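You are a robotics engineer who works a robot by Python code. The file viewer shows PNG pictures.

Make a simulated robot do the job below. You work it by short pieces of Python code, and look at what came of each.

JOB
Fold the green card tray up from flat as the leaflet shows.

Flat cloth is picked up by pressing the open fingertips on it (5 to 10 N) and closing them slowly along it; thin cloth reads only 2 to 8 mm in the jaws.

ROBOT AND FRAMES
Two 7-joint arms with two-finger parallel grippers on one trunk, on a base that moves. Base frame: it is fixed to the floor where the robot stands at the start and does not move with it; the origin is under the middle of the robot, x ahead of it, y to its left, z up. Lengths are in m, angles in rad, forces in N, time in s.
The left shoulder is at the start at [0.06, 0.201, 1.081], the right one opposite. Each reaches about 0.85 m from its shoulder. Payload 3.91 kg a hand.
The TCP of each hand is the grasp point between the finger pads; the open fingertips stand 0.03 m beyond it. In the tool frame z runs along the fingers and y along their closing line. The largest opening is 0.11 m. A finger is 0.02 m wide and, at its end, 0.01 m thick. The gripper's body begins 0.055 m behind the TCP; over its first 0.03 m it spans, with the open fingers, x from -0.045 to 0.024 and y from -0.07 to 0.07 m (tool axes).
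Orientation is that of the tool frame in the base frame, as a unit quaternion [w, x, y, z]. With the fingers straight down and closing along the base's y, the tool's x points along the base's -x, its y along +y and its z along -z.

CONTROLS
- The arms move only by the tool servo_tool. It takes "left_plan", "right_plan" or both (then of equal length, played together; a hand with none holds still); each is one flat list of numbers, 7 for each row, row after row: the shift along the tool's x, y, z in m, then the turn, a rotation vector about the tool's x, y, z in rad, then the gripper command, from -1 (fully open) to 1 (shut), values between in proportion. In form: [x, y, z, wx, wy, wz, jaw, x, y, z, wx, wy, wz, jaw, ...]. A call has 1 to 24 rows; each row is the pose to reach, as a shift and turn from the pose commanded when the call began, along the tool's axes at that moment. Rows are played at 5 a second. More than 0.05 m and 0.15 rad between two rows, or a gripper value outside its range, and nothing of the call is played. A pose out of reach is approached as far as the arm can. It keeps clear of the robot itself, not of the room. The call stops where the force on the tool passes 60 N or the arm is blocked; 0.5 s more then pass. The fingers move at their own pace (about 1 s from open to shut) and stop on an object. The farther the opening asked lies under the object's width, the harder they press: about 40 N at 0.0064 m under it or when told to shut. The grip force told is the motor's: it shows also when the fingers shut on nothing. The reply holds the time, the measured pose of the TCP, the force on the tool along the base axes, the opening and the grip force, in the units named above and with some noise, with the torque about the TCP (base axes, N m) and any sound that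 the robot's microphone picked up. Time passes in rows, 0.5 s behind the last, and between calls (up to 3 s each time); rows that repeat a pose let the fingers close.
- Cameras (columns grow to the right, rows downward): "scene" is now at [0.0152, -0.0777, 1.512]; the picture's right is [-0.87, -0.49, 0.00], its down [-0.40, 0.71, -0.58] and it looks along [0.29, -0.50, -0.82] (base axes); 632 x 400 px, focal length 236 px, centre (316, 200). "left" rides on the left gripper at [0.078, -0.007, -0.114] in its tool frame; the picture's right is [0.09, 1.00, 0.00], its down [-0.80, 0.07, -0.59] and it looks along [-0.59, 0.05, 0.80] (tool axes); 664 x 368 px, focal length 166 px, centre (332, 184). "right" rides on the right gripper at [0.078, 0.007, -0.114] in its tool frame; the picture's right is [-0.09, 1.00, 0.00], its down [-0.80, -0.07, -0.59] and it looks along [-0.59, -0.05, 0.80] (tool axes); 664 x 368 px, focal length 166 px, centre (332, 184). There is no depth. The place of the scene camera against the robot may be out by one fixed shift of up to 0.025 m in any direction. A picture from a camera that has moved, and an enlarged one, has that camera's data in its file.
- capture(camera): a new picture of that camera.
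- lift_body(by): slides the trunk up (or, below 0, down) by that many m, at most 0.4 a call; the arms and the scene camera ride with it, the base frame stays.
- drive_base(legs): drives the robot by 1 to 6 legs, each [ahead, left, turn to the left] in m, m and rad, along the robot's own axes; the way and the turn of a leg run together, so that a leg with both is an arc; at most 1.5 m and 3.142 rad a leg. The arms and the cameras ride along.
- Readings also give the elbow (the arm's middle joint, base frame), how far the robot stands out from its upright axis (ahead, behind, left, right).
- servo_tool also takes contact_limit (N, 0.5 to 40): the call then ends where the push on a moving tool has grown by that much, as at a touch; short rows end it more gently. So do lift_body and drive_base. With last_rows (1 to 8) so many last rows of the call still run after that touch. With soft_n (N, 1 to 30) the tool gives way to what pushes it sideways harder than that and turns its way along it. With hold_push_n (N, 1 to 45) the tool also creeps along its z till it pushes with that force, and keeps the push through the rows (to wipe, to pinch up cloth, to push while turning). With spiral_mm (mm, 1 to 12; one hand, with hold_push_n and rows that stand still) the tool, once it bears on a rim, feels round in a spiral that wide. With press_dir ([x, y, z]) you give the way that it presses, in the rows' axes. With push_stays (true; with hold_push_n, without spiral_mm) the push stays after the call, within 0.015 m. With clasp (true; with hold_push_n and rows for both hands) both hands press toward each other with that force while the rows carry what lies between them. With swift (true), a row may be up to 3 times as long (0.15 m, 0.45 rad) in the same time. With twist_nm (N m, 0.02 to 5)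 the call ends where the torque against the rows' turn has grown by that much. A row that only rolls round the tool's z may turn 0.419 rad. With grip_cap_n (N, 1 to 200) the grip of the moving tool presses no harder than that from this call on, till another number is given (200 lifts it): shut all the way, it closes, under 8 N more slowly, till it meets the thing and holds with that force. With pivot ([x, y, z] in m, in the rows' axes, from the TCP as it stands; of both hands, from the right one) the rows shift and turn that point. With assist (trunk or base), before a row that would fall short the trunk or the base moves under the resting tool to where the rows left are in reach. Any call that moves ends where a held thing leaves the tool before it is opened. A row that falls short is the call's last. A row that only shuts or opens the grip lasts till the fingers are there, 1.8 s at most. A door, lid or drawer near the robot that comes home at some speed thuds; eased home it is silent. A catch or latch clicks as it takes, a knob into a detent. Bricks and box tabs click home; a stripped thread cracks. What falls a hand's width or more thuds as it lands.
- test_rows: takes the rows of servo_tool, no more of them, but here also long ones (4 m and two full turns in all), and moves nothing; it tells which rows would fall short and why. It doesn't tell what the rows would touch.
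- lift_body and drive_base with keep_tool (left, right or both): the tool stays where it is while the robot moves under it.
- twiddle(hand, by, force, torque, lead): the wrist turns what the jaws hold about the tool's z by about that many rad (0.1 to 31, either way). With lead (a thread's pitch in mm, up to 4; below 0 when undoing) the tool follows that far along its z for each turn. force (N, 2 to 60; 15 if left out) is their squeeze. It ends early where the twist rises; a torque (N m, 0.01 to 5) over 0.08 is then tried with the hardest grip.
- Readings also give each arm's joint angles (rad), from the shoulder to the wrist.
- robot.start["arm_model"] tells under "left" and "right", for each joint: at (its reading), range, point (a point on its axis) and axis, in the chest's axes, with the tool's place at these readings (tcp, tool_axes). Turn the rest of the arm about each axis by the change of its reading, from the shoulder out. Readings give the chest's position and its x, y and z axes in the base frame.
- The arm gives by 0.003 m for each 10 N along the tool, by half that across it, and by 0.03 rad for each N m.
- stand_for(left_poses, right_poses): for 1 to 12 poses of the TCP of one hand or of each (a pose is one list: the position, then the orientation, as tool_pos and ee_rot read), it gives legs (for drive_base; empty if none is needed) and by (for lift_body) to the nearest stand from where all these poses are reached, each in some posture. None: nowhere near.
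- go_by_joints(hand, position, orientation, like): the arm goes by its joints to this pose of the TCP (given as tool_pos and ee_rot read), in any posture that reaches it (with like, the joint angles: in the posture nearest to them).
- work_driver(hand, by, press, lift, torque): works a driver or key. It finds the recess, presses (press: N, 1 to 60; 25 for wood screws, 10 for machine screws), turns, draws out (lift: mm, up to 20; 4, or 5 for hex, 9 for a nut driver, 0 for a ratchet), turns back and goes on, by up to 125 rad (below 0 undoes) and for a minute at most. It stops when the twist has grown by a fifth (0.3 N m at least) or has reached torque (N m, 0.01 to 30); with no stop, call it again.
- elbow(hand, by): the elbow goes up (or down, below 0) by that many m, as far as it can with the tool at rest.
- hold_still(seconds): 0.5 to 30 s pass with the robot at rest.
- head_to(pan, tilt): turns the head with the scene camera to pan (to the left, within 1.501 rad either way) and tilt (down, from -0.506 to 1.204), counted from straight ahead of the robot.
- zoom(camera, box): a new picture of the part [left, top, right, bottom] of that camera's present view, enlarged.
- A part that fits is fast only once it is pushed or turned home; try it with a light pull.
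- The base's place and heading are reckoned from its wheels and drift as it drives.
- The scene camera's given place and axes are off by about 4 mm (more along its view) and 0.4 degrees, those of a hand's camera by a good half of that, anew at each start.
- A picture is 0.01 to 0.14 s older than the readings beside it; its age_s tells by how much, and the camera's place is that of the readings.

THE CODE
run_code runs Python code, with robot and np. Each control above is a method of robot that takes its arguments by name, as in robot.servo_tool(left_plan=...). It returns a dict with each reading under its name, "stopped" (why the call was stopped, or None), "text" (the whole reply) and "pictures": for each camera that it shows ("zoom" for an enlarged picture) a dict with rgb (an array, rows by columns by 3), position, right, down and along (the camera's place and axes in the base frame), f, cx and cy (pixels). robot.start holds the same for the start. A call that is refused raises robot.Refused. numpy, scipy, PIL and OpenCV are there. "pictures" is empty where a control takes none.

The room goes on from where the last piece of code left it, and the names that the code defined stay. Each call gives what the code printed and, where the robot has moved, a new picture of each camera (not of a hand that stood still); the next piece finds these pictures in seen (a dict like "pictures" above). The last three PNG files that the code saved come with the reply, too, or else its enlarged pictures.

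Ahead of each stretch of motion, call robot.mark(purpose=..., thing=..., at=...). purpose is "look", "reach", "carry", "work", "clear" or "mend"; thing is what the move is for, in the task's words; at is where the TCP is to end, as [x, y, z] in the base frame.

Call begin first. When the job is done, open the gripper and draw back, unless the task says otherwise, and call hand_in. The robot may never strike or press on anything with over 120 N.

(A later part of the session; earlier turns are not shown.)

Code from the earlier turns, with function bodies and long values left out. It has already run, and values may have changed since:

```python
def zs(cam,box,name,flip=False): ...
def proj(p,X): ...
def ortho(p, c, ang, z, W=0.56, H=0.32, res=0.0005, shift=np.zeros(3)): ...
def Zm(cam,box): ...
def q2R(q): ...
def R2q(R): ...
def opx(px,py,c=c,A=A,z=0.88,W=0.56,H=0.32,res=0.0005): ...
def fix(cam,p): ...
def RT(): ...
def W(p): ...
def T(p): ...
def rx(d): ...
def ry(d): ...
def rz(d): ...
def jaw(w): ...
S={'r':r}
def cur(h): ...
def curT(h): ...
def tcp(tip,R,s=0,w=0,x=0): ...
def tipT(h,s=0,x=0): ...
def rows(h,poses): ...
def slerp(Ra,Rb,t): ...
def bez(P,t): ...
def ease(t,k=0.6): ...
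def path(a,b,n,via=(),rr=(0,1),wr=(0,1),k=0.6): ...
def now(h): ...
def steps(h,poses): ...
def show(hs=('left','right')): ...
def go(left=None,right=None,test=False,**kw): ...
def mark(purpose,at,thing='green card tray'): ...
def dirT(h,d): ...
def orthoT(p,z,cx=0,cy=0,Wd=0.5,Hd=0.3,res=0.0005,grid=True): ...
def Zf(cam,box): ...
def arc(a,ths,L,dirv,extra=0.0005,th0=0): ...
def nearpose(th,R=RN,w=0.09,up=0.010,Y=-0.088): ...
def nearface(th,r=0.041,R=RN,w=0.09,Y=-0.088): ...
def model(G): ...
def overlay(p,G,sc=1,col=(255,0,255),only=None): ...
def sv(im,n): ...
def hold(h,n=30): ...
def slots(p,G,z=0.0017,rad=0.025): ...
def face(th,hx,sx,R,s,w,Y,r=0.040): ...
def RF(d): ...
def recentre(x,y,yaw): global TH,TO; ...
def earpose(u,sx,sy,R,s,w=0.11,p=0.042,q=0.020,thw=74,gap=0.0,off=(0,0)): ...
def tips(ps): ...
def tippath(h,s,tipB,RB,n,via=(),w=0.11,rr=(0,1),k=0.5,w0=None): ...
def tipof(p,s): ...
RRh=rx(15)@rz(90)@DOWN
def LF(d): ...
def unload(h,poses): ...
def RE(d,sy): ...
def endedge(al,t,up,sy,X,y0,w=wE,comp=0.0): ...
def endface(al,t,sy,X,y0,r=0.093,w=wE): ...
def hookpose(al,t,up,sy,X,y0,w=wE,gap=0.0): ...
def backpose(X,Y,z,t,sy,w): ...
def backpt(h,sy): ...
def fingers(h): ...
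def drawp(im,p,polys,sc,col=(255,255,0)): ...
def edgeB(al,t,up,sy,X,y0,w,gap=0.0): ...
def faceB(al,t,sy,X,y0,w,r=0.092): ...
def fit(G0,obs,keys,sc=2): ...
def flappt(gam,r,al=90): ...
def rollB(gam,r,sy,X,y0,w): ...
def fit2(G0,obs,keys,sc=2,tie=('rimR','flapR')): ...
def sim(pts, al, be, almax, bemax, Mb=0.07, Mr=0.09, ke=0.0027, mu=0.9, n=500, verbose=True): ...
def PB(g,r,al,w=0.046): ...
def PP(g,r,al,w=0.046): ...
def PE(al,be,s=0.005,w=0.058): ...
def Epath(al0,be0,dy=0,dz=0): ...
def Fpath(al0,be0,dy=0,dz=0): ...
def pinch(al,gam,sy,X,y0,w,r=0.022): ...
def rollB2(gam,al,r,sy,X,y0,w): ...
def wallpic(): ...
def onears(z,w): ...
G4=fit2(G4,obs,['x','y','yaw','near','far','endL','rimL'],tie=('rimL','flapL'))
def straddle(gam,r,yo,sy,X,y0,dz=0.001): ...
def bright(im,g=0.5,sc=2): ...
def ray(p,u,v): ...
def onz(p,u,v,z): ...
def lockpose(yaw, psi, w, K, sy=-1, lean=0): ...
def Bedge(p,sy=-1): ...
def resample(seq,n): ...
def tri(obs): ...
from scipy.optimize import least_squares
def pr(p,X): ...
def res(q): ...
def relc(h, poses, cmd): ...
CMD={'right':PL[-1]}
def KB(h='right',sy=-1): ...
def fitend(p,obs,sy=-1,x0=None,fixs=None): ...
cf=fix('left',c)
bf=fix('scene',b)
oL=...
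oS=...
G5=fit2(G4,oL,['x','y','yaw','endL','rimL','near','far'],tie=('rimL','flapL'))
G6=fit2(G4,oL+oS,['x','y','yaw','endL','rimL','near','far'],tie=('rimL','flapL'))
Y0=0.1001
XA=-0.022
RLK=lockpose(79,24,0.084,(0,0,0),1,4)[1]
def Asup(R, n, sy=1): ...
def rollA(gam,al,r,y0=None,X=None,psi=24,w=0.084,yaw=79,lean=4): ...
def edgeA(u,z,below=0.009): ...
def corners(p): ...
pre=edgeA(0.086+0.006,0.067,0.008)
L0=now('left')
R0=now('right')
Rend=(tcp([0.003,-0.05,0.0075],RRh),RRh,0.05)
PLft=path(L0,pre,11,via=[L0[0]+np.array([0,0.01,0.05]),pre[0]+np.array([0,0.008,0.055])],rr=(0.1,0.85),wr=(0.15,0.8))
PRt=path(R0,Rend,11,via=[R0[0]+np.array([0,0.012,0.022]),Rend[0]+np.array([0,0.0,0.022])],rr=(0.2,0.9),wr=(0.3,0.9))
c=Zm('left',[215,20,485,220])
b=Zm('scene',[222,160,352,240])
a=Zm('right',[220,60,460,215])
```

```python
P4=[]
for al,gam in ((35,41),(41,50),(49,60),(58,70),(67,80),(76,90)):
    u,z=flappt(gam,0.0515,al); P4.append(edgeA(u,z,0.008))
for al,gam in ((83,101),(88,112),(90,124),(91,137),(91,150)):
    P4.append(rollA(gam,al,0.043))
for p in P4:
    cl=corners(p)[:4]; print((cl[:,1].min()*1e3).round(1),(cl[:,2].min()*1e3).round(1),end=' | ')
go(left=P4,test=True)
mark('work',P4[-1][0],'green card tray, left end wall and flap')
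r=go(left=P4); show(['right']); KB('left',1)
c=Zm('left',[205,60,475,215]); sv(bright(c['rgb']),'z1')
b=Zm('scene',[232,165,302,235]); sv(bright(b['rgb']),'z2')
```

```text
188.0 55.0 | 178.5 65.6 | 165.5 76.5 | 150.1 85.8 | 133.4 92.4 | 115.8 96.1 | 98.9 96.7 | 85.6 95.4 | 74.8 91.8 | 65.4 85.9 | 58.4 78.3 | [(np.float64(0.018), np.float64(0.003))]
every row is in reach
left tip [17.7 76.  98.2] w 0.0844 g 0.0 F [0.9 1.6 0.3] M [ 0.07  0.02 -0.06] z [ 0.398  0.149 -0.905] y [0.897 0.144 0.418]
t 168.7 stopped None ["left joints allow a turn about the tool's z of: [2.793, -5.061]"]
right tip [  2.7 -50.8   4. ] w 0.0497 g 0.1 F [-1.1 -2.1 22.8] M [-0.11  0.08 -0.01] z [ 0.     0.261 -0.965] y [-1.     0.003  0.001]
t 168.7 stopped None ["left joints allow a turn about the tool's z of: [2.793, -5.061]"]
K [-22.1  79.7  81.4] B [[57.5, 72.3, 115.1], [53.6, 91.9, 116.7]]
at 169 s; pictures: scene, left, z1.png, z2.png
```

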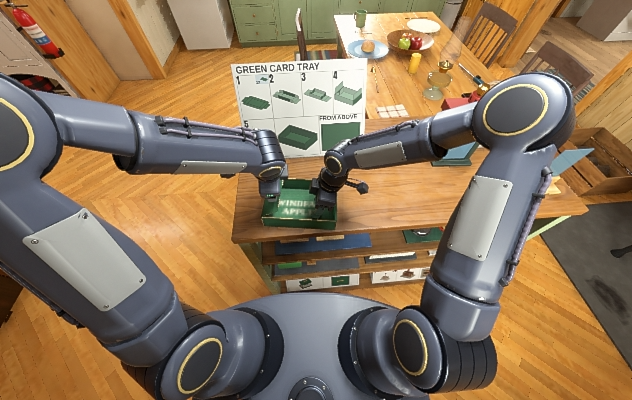

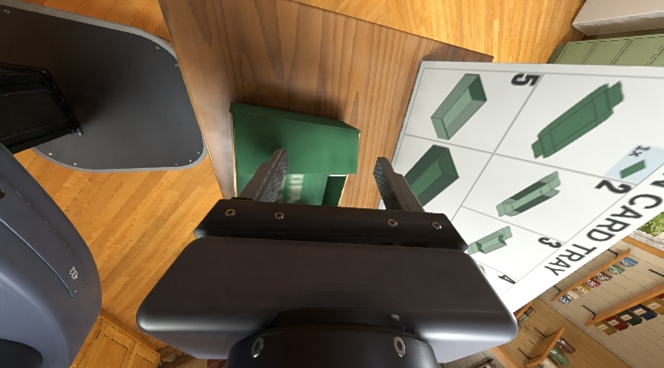

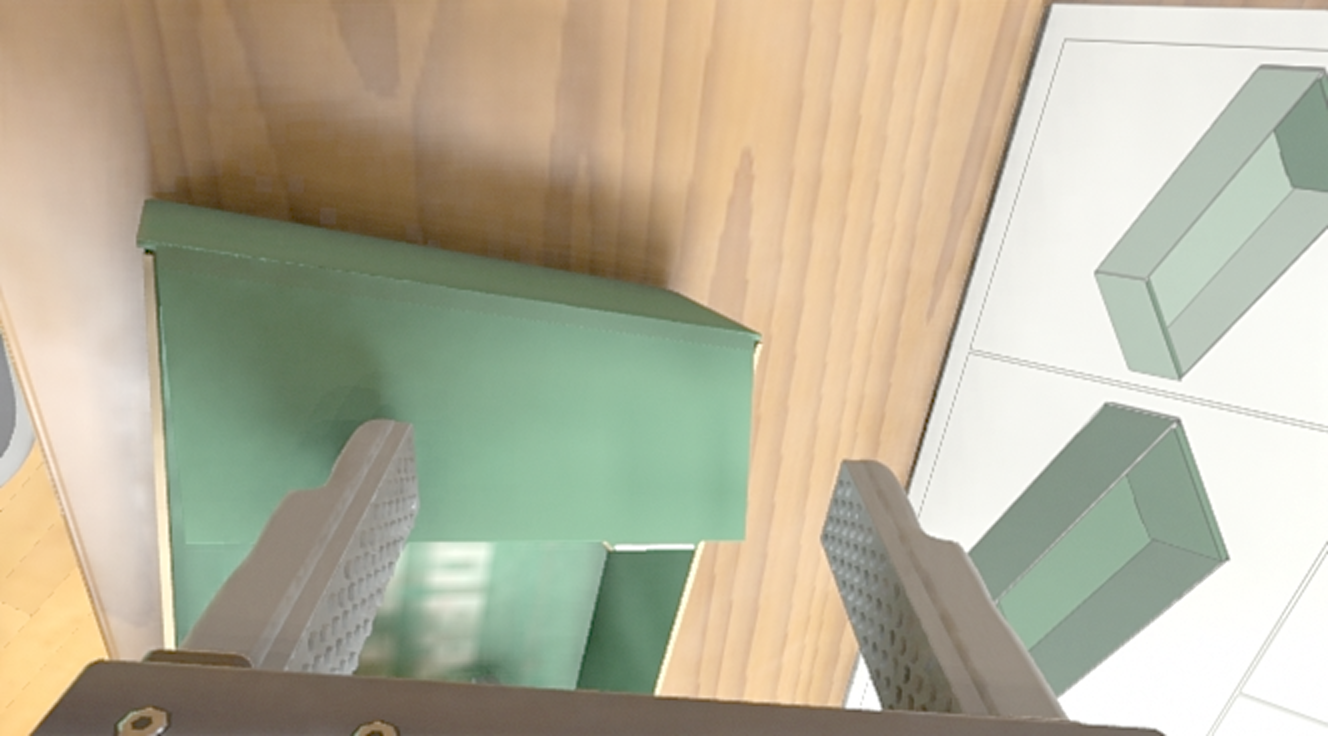

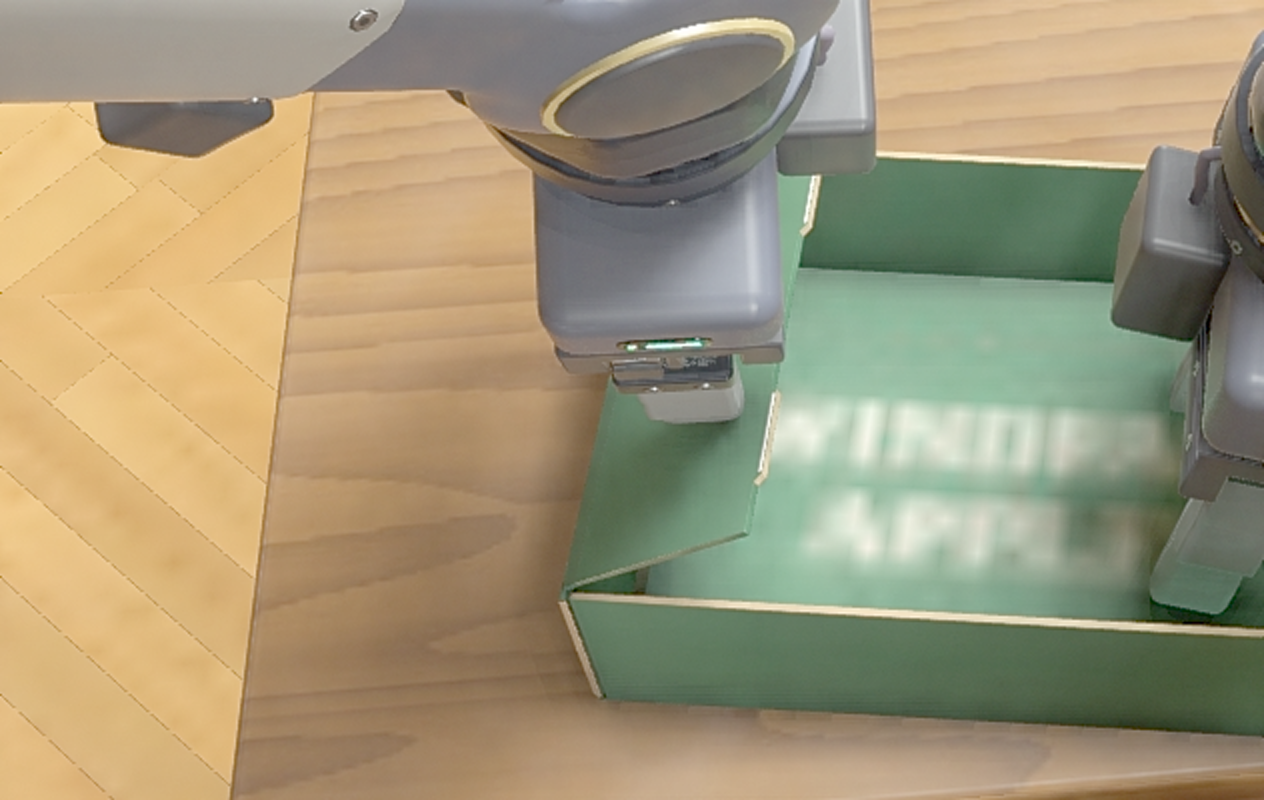

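```python
def fitL(p,obs,x0):
    def pts(q):
        x,y,yaw,al,gam=q; Rr=rz(yaw); o=np.array([x,y,0]); A_=np.radians(al)
        P=lambda X,u,z:o+Rr@np.array([X,u,z])
        H1=np.array([0.0525*np.cos(A_),0.00085+0.0525*np.sin(A_)]); E=flappt(gam,0.0497,al)
        return {'nb':P(-0.0705,0.0007,0.0005),'fb':P(0.0705,0.0007,0.0005),'nt':P(-0.0705,H1[0]+0.0008,H1[1]),'ft':P(0.0705,H1[0]+0.0008,H1[1]),'ne':P(-0.065,*E),'fe':P(0.065,*E)}
    def res(q):
        P=pts(q); return np.concatenate([pr(p,P[k])-np.array(v)/2 for k,v in obs.items()])
    s=least_squares(res,x0,x_scale=[.001,.001,1,1,1]); print(s.x.round(4),res(s.x).round(1)); return s.x
oo={'nb':(150,199),'nt':(137,243),'ft':(762,335),'fb':(672,290),'ne':(187,543),'fe':(745,540)}
q=fitL(fix('left',c),oo,[0.003,0.1,0.7,90,150]); q=fitL(c,oo,[0.003,0.1,0.7,90,150])
p,R=curT('left'); w=S['r']['left_width']
for q_ in (c,fix('left',c)):
    print([ (pr(q_,p+R@np.array([x,s*w/2,0.03]))*2).round(0) for s,x in ((-1,0.01),(-1,-0.01),(1,0.01),(1,-0.01))],'seen (411,423),(419,505),(842,461),(821,540)')
spec=((163,.043,24),(176,.043,24),(189,.029,24.5),(202,.0295,25),(215,.030,25.5),(228,.0305,26),(240,.031,26.5),(250,.0315,27),(258,.032,27.5),(264,.032,27.5),(269,.032,27.5))
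P5=[rollA(g_,90.5 if g_<220 else 90,r_,psi=ps) for g_,r_,ps in spec]
for p_ in P5:
    K=p_[0]+p_[1]@np.array([0.01,-p_[2]/2,0.03]); print((K*1e3).round(1),(np.array(Bedge(p_,1))*1e3).round(1).tolist())
go(left=P5,test=True)
```

```text
[3.200000e-03 9.990000e-02 8.903000e-01 9.073110e+01 1.540707e+02] [-0.5  0.2  2.1 -0.2 -1.6 -0.2 -2.3 -0.7  0.1 -0.1 -0.  -0. ]
[3.200000e-03 9.910000e-02 8.794000e-01 9.104300e+01 1.526359e+02] [-0.1  0.1  2.7  0.3 -3.2 -0.  -3.2 -0.9  0.4 -1.  -0.1 -0.6]
[array([412., 412.]), array([419., 500.]), array([836., 446.]), array([813., 530.])] seen (411,423),(419,505),(842,461),(821,540)
[array([413., 417.]), array([420., 506.]), array([839., 452.]), array([816., 536.])] seen (411,423),(419,505),(842,461),(821,540)
[-22.   74.7  75. ] [[57.1, 67.4, 108.7], [53.3, 87.0, 110.1]]
[-22.   71.7  65.2] [[57.1, 64.3, 98.9], [53.3, 83.9, 100.3]]
[-22.   71.   56.3] [[56.8, 63.5, 90.7], [53.0, 83.1, 92.1]]
[-22.   71.1  49.2] [[56.5, 63.5, 84.2], [52.7, 83.1, 85.6]]
[-22.   72.8  42.2] [[56.2, 65.1, 77.9], [52.4, 84.7, 79.3]]
[-22.   76.5  35.7] [[55.9, 68.7, 72.1], [52.1, 88.3, 73.5]]
[-22.   79.4  28.4] [[55.6, 71.5, 65.4], [51.8, 91.1, 66.8]]
[-22.   83.9  24.9] [[55.3, 75.9, 62.6], [51.5, 95.5, 63.9]]
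[-22.   87.9  22.6] [[55.0, 79.8, 60.9], [51.1, 99.4, 62.3]]
[-22.   91.2  21.6] [[55.0, 83.1, 60.0], [51.1, 102.7, 61.3]]
[-22.   94.   21.1] [[55.0, 85.8, 59.4], [51.1, 105.4, 60.8]]
[(np.float64(0.0102), np.float64(0.009))]
every row is in reach
at 169 s; pictures: scene
```

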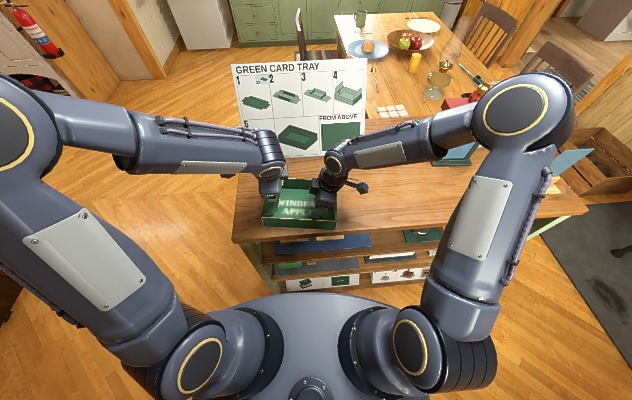

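```python
P5[-1]=lockpose(79,27.5,0.084,(XA,0.0948,0.0211),1,4)
mark('work',P5[-1][0],'green card tray, left flap')
r=go(left=P5,contact_limit=13); show(['right']); KB('left',1)
c=Zm('left',[205,100,405,215]); sv(bright(c['rgb']),'z1')
b=Zm('scene',[242,175,302,235]); sv(bright(b['rgb']),'z2')
```

```text
left tip [16.5 82.8 42.5] w 0.0845 g 0.1 F [ 0.2 -4.4  1.4] M [-0.17  0.04  0.09] z [ 0.454  0.134 -0.881] y [0.869 0.152 0.471]
t 172.6 stopped stopped in row 11 (left hand): the force on the tool changed by as much as was asked; the commanded pose now lies on the row's line, as far along as the tool got ["left joints allow a turn about the tool's z of: [2.967, -5.236]", "stopped in row 11 (left hand): the force on the tool changed by as much as was asked; the commanded pose now lies on the row's line, as far along as the tool got"]
right tip [  2.8 -50.5   4.1] w 0.0497 g 0.0 F [-1.5 -2.  26.6] M [-0.08  0.08  0.  ] z [ 0.002  0.264 -0.964] y [-1.     0.003 -0.001]
t 172.6 stopped stopped in row 11 (left hand): the force on the tool changed by as much as was asked; the commanded pose now lies on the row's line, as far along as the tool got ["left joints allow a turn about the tool's z of: [2.967, -5.236]", "stopped in row 11 (left hand): the force on the tool changed by as much as was asked; the commanded pose now lies on the row's line, as far along as the tool got"]
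K [-22.2  86.1  23.1] B [[55.2, 79.4, 61.9], [51.2, 99.0, 62.8]]
at 173 s; pictures: scene, left, z1.png, z2.png
```

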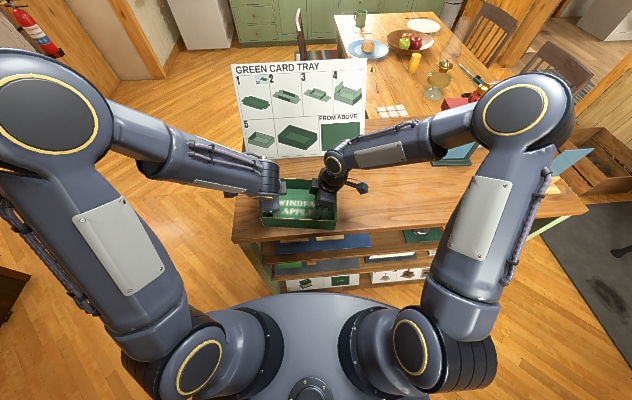

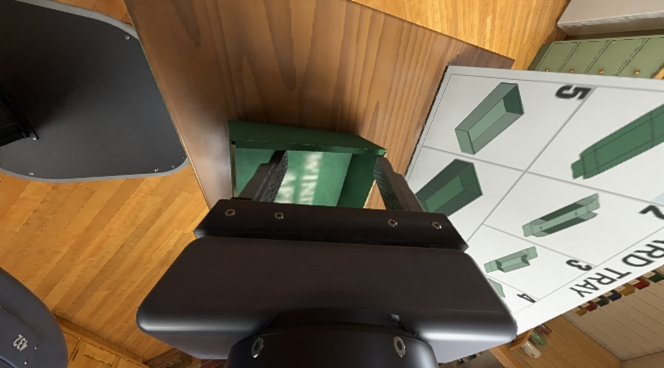

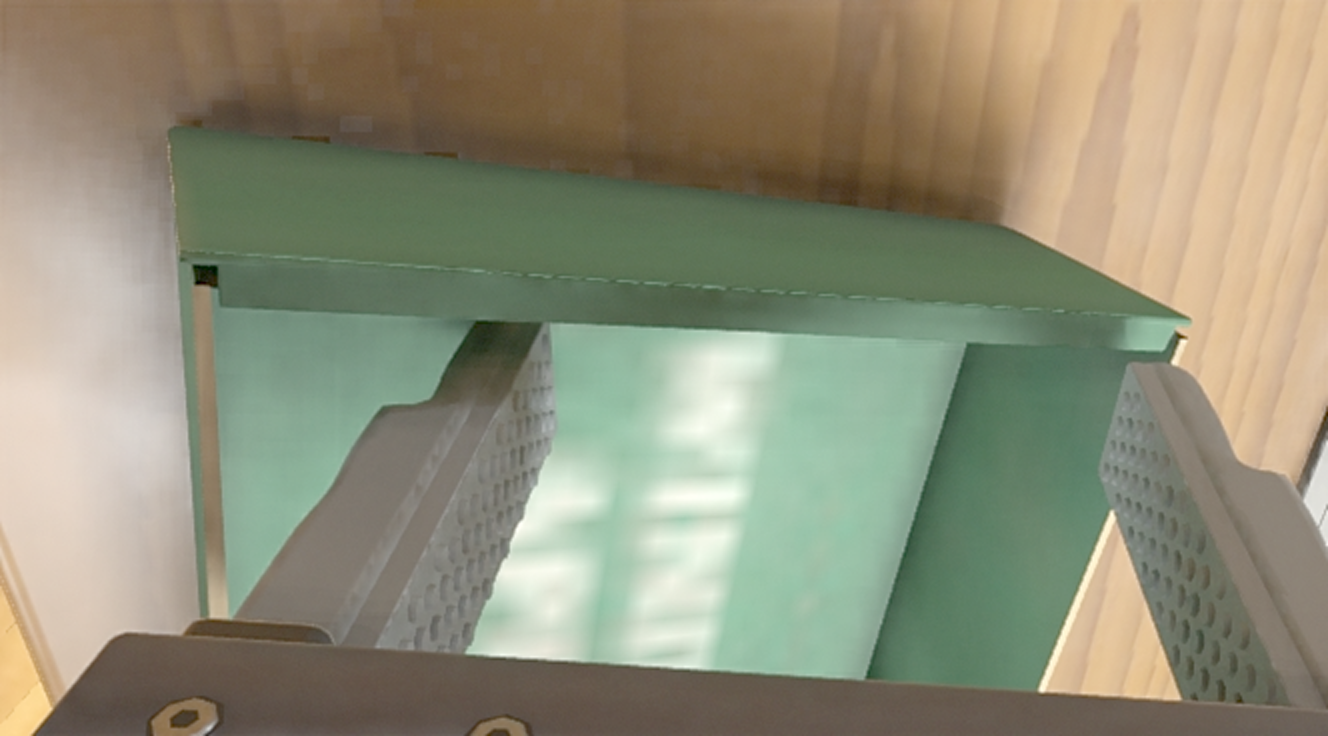

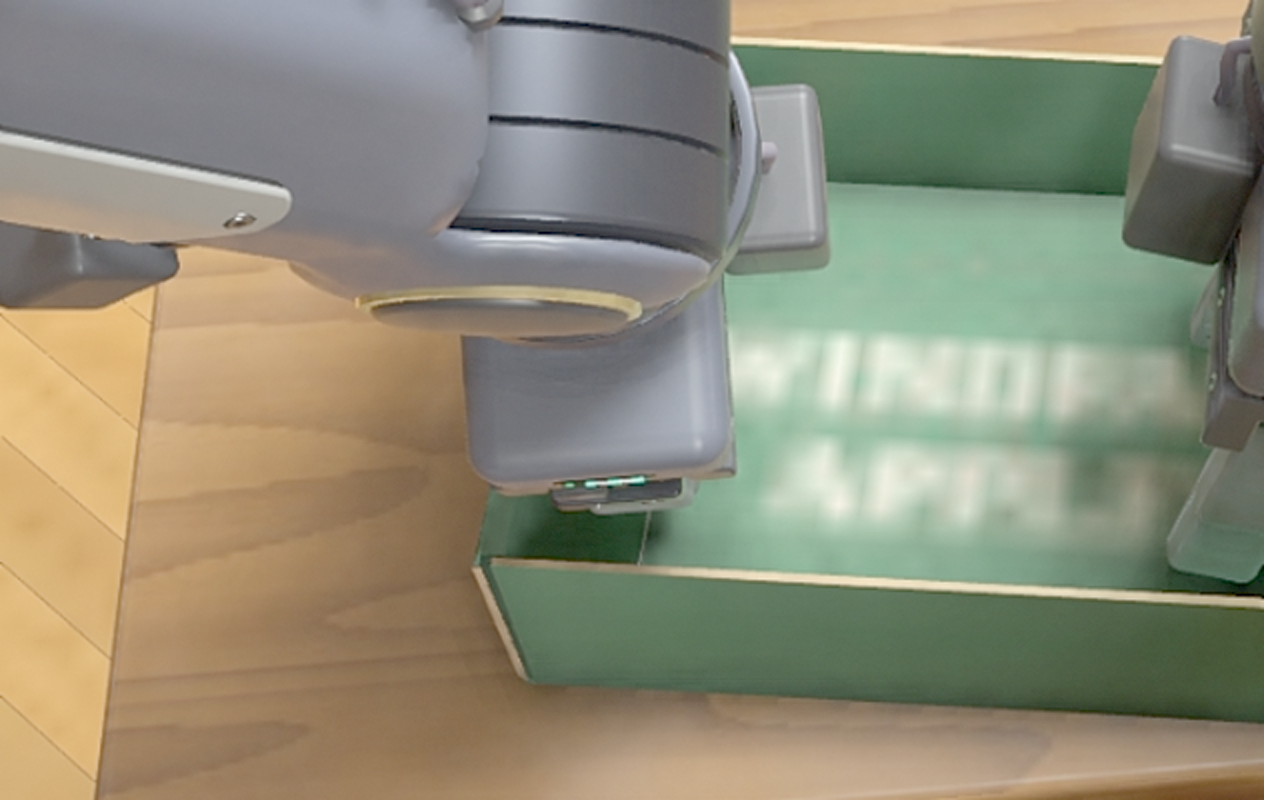

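```python
P6=[lockpose(79,27.5,0.084,(XA,y,z),1,4) for y,z in ((0.0878,0.0255),(0.090,0.027),(0.0922,0.0278),(0.0942,0.0282),(0.096,0.0284))]
mark('work',P6[-1][0],'green card tray, left end tabs')
r=go(left=P6,contact_limit=19); show(['right']); KB('left',1)
c=Zm('left',[205,100,405,215]); sv(bright(c['rgb']),'z1')
b=Zm('scene',[252,195,292,235]); sv(bright(b['rgb']),'z2')
```

```text
left tip [15.5 85.4 50.2] w 0.0844 g 0.1 F [ -0.3 -14.3   2.8] M [-0.58  0.14  0.35] z [ 0.452  0.14  -0.881] y [0.872 0.138 0.469]
t 174.1 stopped None ["left joints allow a turn about the tool's z of: [2.967, -5.236]"]
right tip [  2.8 -50.    4.1] w 0.0497 g 0.1 F [-1.1  1.9 25.7] M [ 0.    0.16 -0.07] z [ 0.     0.269 -0.963] y [-1.     0.003  0.   ]
t 174.1 stopped None ["left joints allow a turn about the tool's z of: [2.967, -5.236]"]
K [-23.1  89.4  31. ] B [[54.2, 81.4, 69.4], [50.5, 101.0, 70.6]]
at 174 s; pictures: scene, left, z1.png, z2.png
```

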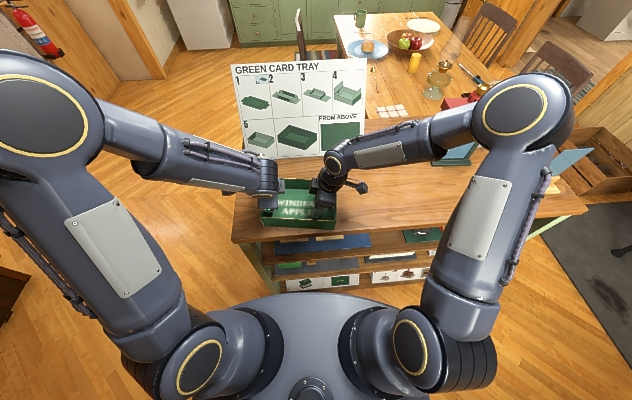

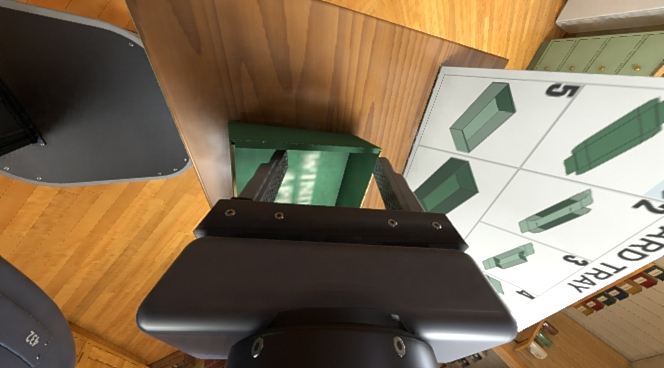

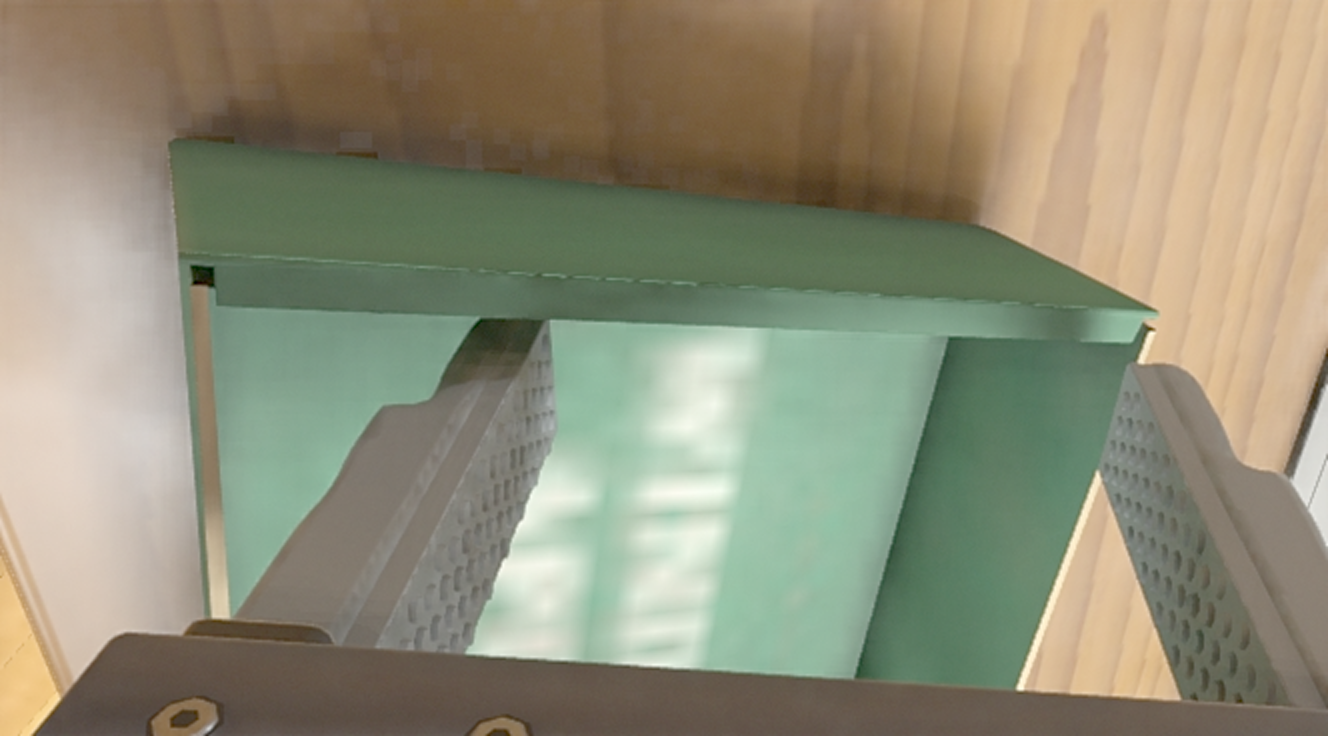

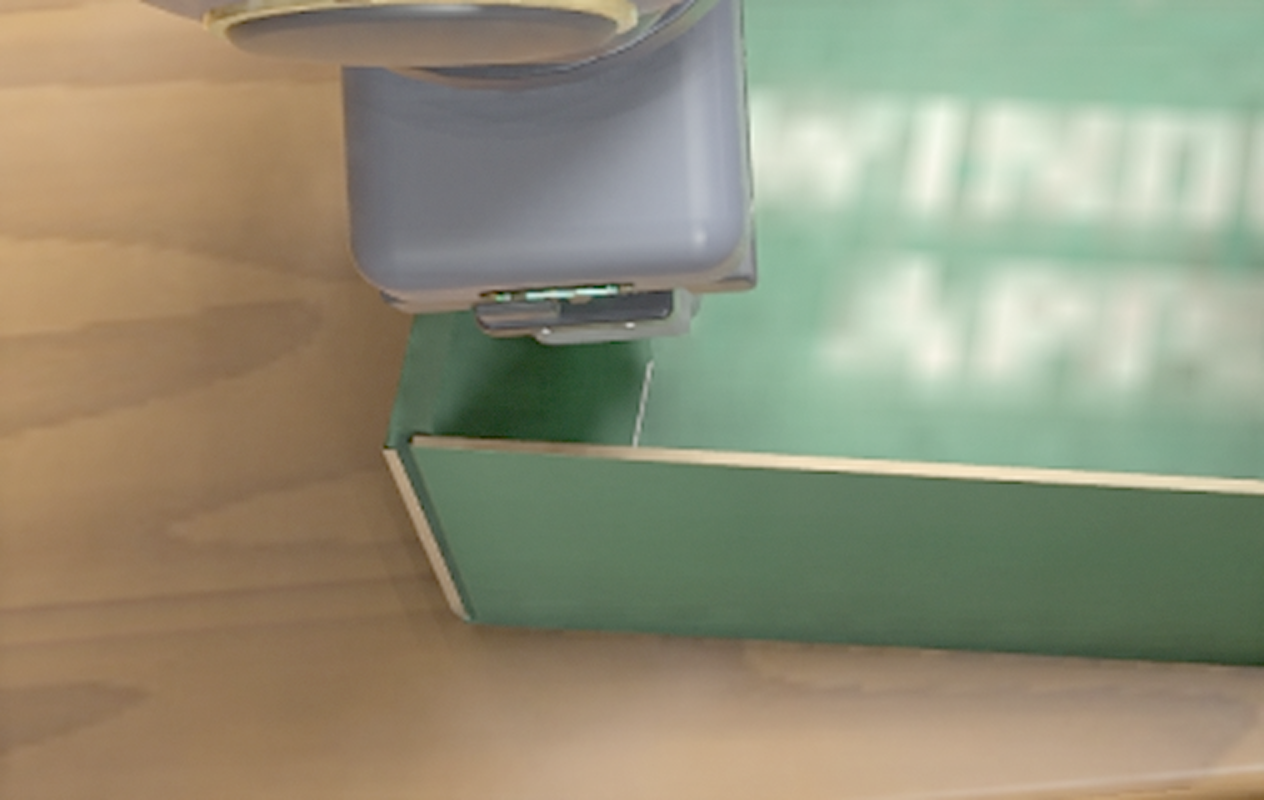

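```python
mark('work',curT('right')[0],'green card tray, hold its floor down')
r=hold('right',38)
CMD['left']=lockpose(79,27.5,0.084,(XA,0.0986,0.027),1,4)
P7=[lockpose(79,28,w,(x,y,z),1,4) for w,x,y,z in ((0.088,-0.021,0.094,0.022),(0.092,-0.020,0.091,0.016),(0.092,-0.019,0.093,0.013),(0.092,-0.019,0.098,0.012),(0.092,-0.019,0.103,0.0112),(0.092,-0.019,0.108,0.0108),(0.092,-0.019,0.112,0.0108))]
mark('work',lockpose(79,28,0.092,(-0.019,0.095,0.017),1,4)[0],'green card tray, left end tabs')
r=go(left=relc('left',P7,CMD['left']),contact_limit=18); show(['right']); KB('left',1)
c=Zm('left',[205,100,405,215]); sv(bright(c['rgb']),'z1')
b=Zm('scene',[252,195,292,235]); sv(bright(b['rgb']),'z2')
```

```text
right tip [  2.8 -49.9   4. ] w 0.0497 g 0.1 F [-2.1 -1.5 37.5] M [-0.1   0.22 -0.03] z [ 0.002  0.269 -0.963] y [-1.     0.003 -0.001]
t 175.1 stopped None ["right joints allow a turn about the tool's z of: [5.061, -2.793]"]
left tip [22.9 88.2 38.3] w 0.0924 g 0.0 F [ 0.1 -1.4  0.2] M [0.   0.   0.02] z [ 0.46   0.128 -0.879] y [0.867 0.15  0.475]
t 177.0 stopped stopped in row 7 (left hand): the force on the tool changed by as much as was asked; the commanded pose now lies on the row's line, as far along as the tool got ["left joints allow a turn about the tool's z of: [3.142, -5.236]", "stopped in row 7 (left hand): the force on the tool changed by as much as was asked; the commanded pose now lies on the row's line, as far along as the tool got"]
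right tip [  3.1 -48.7   3.5] w 0.0506 g 0.1 F [-3.7  1.  37. ] M [-0.04  0.1  -0.28] z [ 0.004  0.272 -0.962] y [-1.     0.005 -0.003]
t 177.0 stopped stopped in row 7 (left hand): the force on the tool changed by as much as was asked; the commanded pose now lies on the row's line, as far along as the tool got ["left joints allow a turn about the tool's z of: [3.142, -5.236]", "stopped in row 7 (left hand): the force on the tool changed by as much as was asked; the commanded pose now lies on the row's line, as far along as the tool got"]
K [-19.1  91.1  16.8] B [[64.9, 85.4, 59.9], [61.0, 105.0, 60.7]]
at 177 s; pictures: scene, left, z1.png, z2.png
```

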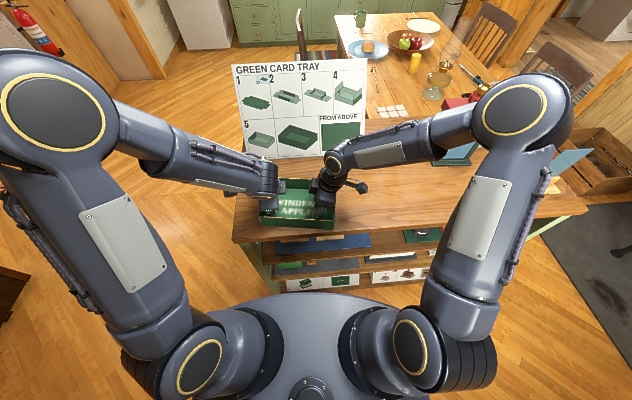

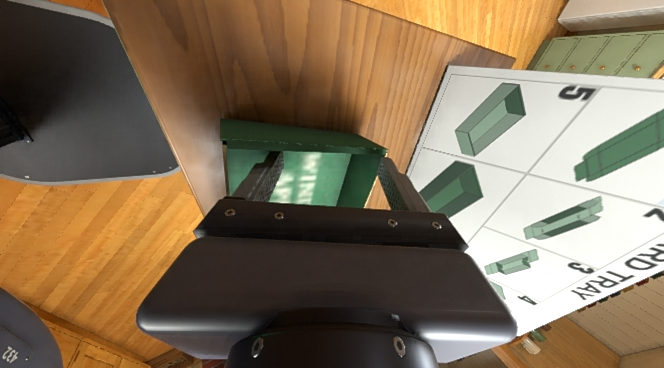

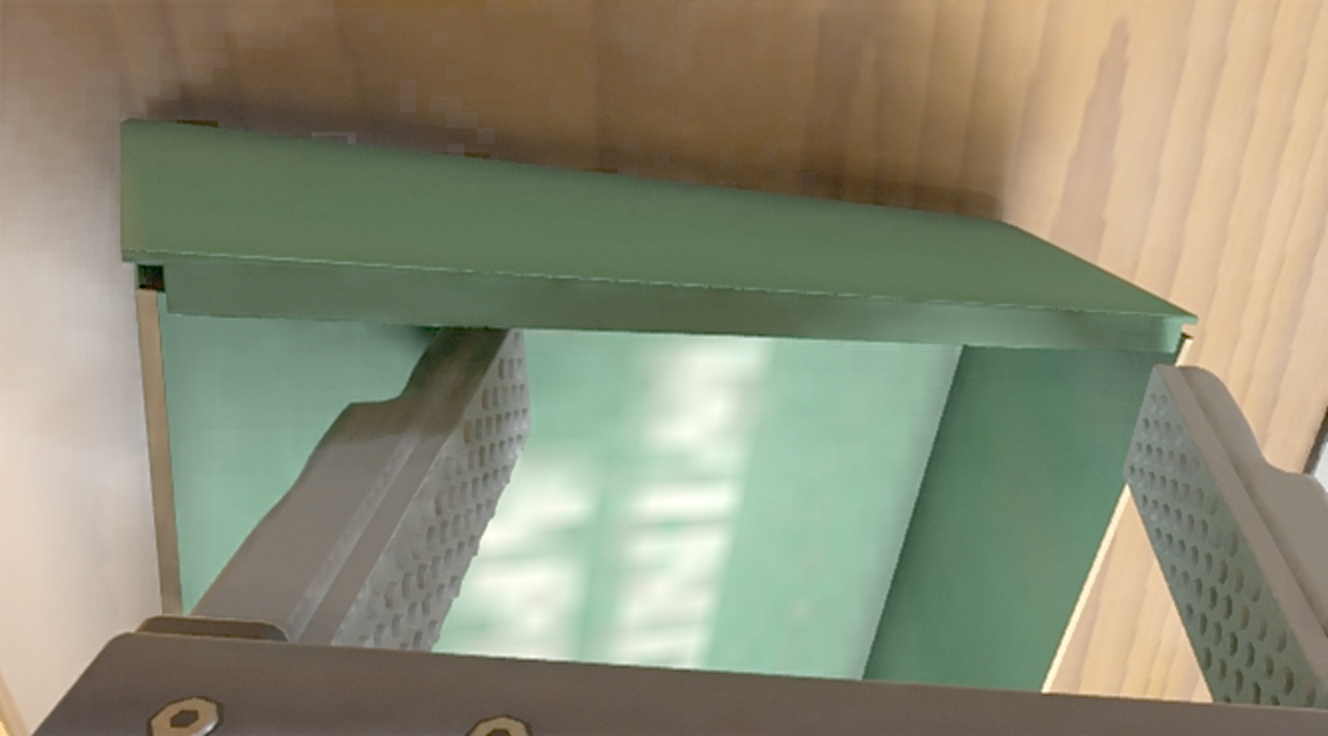

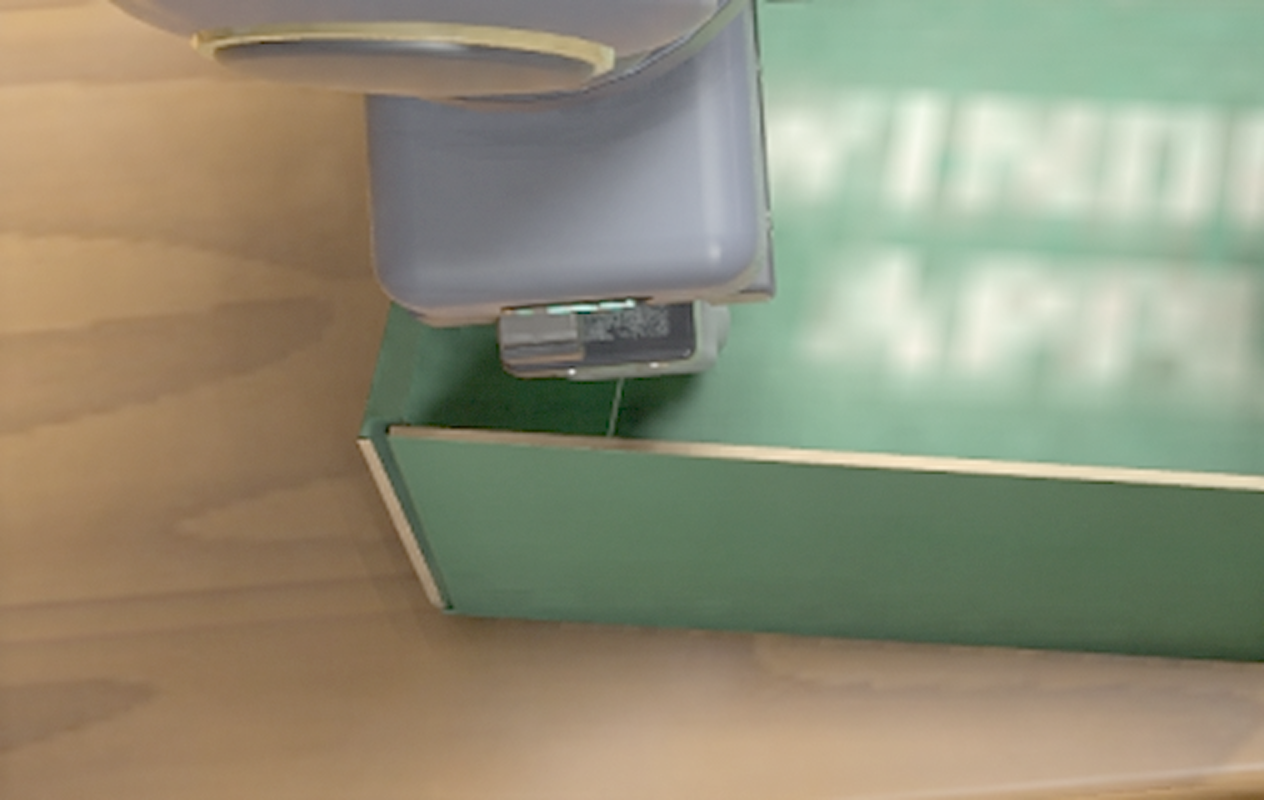

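```python
def fitE(p,obs,x0):
    def pts(q):
        x,y,yaw,al,th=q; Rr=rz(yaw); o=np.array([x,y,0]); A_=np.radians(al); t=np.radians(th)
        P=lambda X,u,z:o+Rr@np.array([X,u,z])
        H1=np.array([0.0525*np.cos(A_),0.00085+0.0525*np.sin(A_)]); H2=H1+0.005*np.array([-np.cos(t),np.sin(t)])
        return {'nb':P(-0.0705,0.0007,0.0005),'fb':P(0.0705,0.0007,0.0005),'nt':P(-0.0705,H1[0]+0.0008,H1[1]+0.0002),'ft':P(0.0705,H1[0]+0.0008,H1[1]+0.0002),
                'n2':P(-0.067,H2[0]-0.0008,H2[1]+0.0003),'f2':P(0.067,H2[0]-0.0008,H2[1]+0.0003)}
    def res(q):
        P=pts(q); return np.concatenate([pr(p,P[k])-np.array(v)/2 for k,v in obs.items()]+[[q[4]*0.03]])
    s=least_squares(res,x0,x_scale=[.001,.001,1,1,1]); print(s.x.round(4),res(s.x).round(1)); return s.x
qE=fitE(fix('left',c),{'nb':(123,120),'nt':(122,247),'fb':(1003,222),'ft':(1197,317),'n2':(167,313),'f2':(1174,353)},[0.003,0.104,0.5,90,0])
for i in range(3):
    c_=robot.capture(camera='left')['pictures']['left']; print(T(c_['position']).round(4))
print(T(c['position']).round(4), curT('left')[0]+curT('left')[1]@np.array([0.078,-0.007,-0.114]))
b=Zm('scene',[256,205,280,229]); sv(bright(b['rgb'],0.45),'z2')
```

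```text
[2.60000e-03 1.06200e-01 4.78100e-01 8.78644e+01 1.07322e+01] [-0.8 -0.4 -0.7 -2.4 -3.1 -0.3  0.  -1.7  2.9  2.7 -1.6  0.6  0.3]
[-0.0657  0.1444  0.1651]
[-0.0657  0.1444  0.1651]
[-0.0657  0.1444  0.1651]
[-0.0658  0.1445  0.165 ] [-0.0644399   0.14515841  0.16483693]
at 177 s; pictures: z2.png
```

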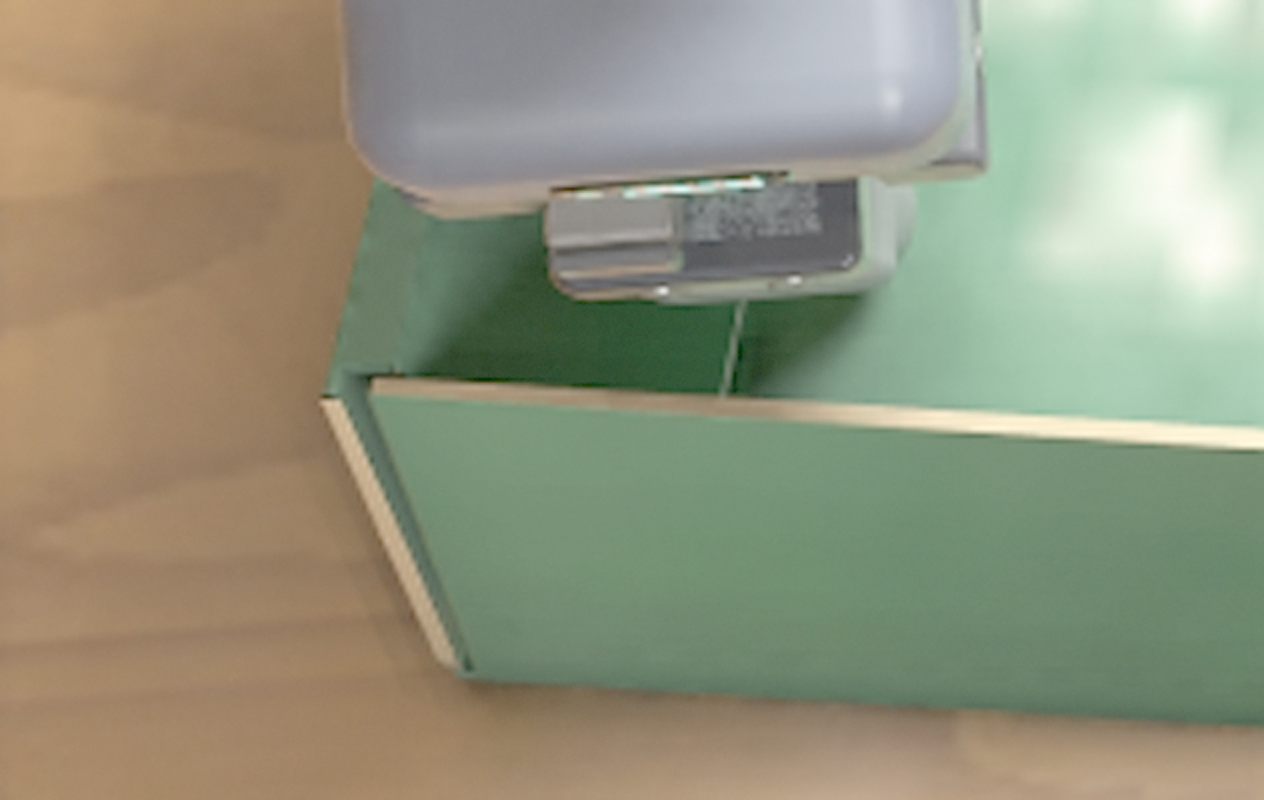

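```python
sq=[(71.5,28,0.092,(-0.0185,0.090,0.0172),3.5),(63.5,28,0.091,(-0.018,0.0895,0.0172),3),(55.5,27,0.089,(-0.017,0.089,0.017),2.5),(48,24.5,0.084,(-0.016,0.0885,0.016),2),(40.5,21.5,0.077,(-0.015,0.088,0.0145),1.5),(33,18,0.068,(-0.0135,0.0875,0.013),1),(25.5,14.5,0.059,(-0.012,0.087,0.0115),0.5),(18,10.5,0.05,(-0.0105,0.0865,0.01),0),(11,6.5,0.041,(-0.009,0.086,0.0085),0),(4.5,2.8,0.033,(-0.008,0.0856,0.0072),0),(0,0,0.028,(-0.0073,0.0854,0.0065),0)]
P8=[lockpose(a_,b_,w,K,1,l) for a_,b_,w,K,l in sq]
for p_ in P8:
    cl=corners(p_); print('A z %.1f'%(cl[:4,2].min()*1e3),'B',(np.array(Bedge(p_,1))*1e3).round(0).tolist())
go(left=P8,test=True)
```

```text
A z 11.2 B [[65.0, 94.0, 61.0], [59.0, 113.0, 62.0]]
A z 11.4 B [[63.0, 105.0, 61.0], [54.0, 123.0, 62.0]]
A z 11.5 B [[60.0, 116.0, 59.0], [48.0, 132.0, 59.0]]
A z 11.1 B [[54.0, 124.0, 52.0], [41.0, 138.0, 53.0]]
A z 10.3 B [[47.0, 129.0, 44.0], [32.0, 142.0, 44.0]]
A z 9.6 B [[38.0, 130.0, 35.0], [22.0, 141.0, 35.0]]
A z 8.8 B [[31.0, 130.0, 27.0], [13.0, 138.0, 27.0]]
A z 8.2 B [[24.0, 127.0, 19.0], [5.0, 133.0, 19.0]]
A z 7.4 B [[18.0, 122.0, 13.0], [-1.0, 126.0, 13.0]]
A z 6.7 B [[15.0, 117.0, 9.0], [-5.0, 118.0, 9.0]]
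A z 6.5 B [[13.0, 113.0, 6.0], [-7.0, 113.0, 6.0]]
[(np.float64(0.005), np.float64(0.152))]
every row is in reach
at 177 s; pictures: scene
```

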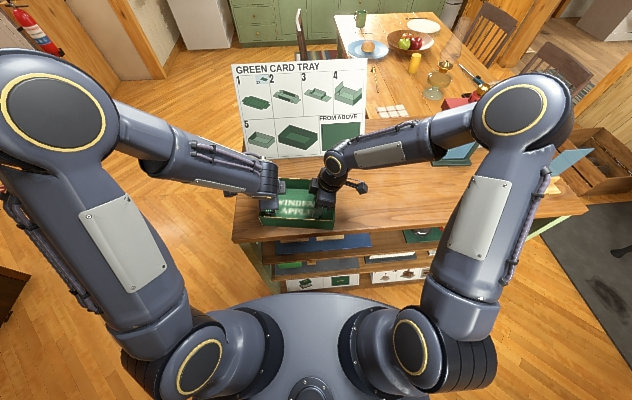

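```python
P8=[lockpose(a_,b_,w,K,1,l) for a_,b_,w,K,l in resample([(72,28,0.092,(-0.0185,0.090,0.0172),3.5)]+sq[1:],12)]
print(steps('left',P8))
mark('reach',P8[-1][0],'green card tray, left double wall')
r=go(left=unload('left',P8)); show(['right']); KB('left',1)
c=Zm('left',[285,50,385,170]); sv(bright(c['rgb']),'z1')
b=Zm('scene',[250,195,290,235]); sv(bright(b['rgb']),'z2')
```

```text
(np.float64(0.0045), np.float64(0.136))
left tip [ 3.1 99.1  5.9] w 0.0282 g 0.5 F [-0.1 -0.4 -0.5] M [ 0.    0.01 -0.02] z [ 0.001 -0.002 -1.   ] y [ 0.006  1.    -0.002]
t 180.6 stopped None ["left joints allow a turn about the tool's z of: [4.014, -3.84]"]
right tip [  3.1 -48.8   3.5] w 0.0506 g 0.0 F [-4.   0.4 38.4] M [-0.    0.11 -0.24] z [ 0.002  0.271 -0.963] y [-1.     0.005 -0.   ]
t 180.6 stopped None ["left joints allow a turn about the tool's z of: [4.014, -3.84]"]
K [-7.  85.   5.9] B [[13.2, 113.1, 5.9], [-6.8, 113.2, 5.9]]
at 181 s; pictures: scene, left, z1.png, z2.png
```

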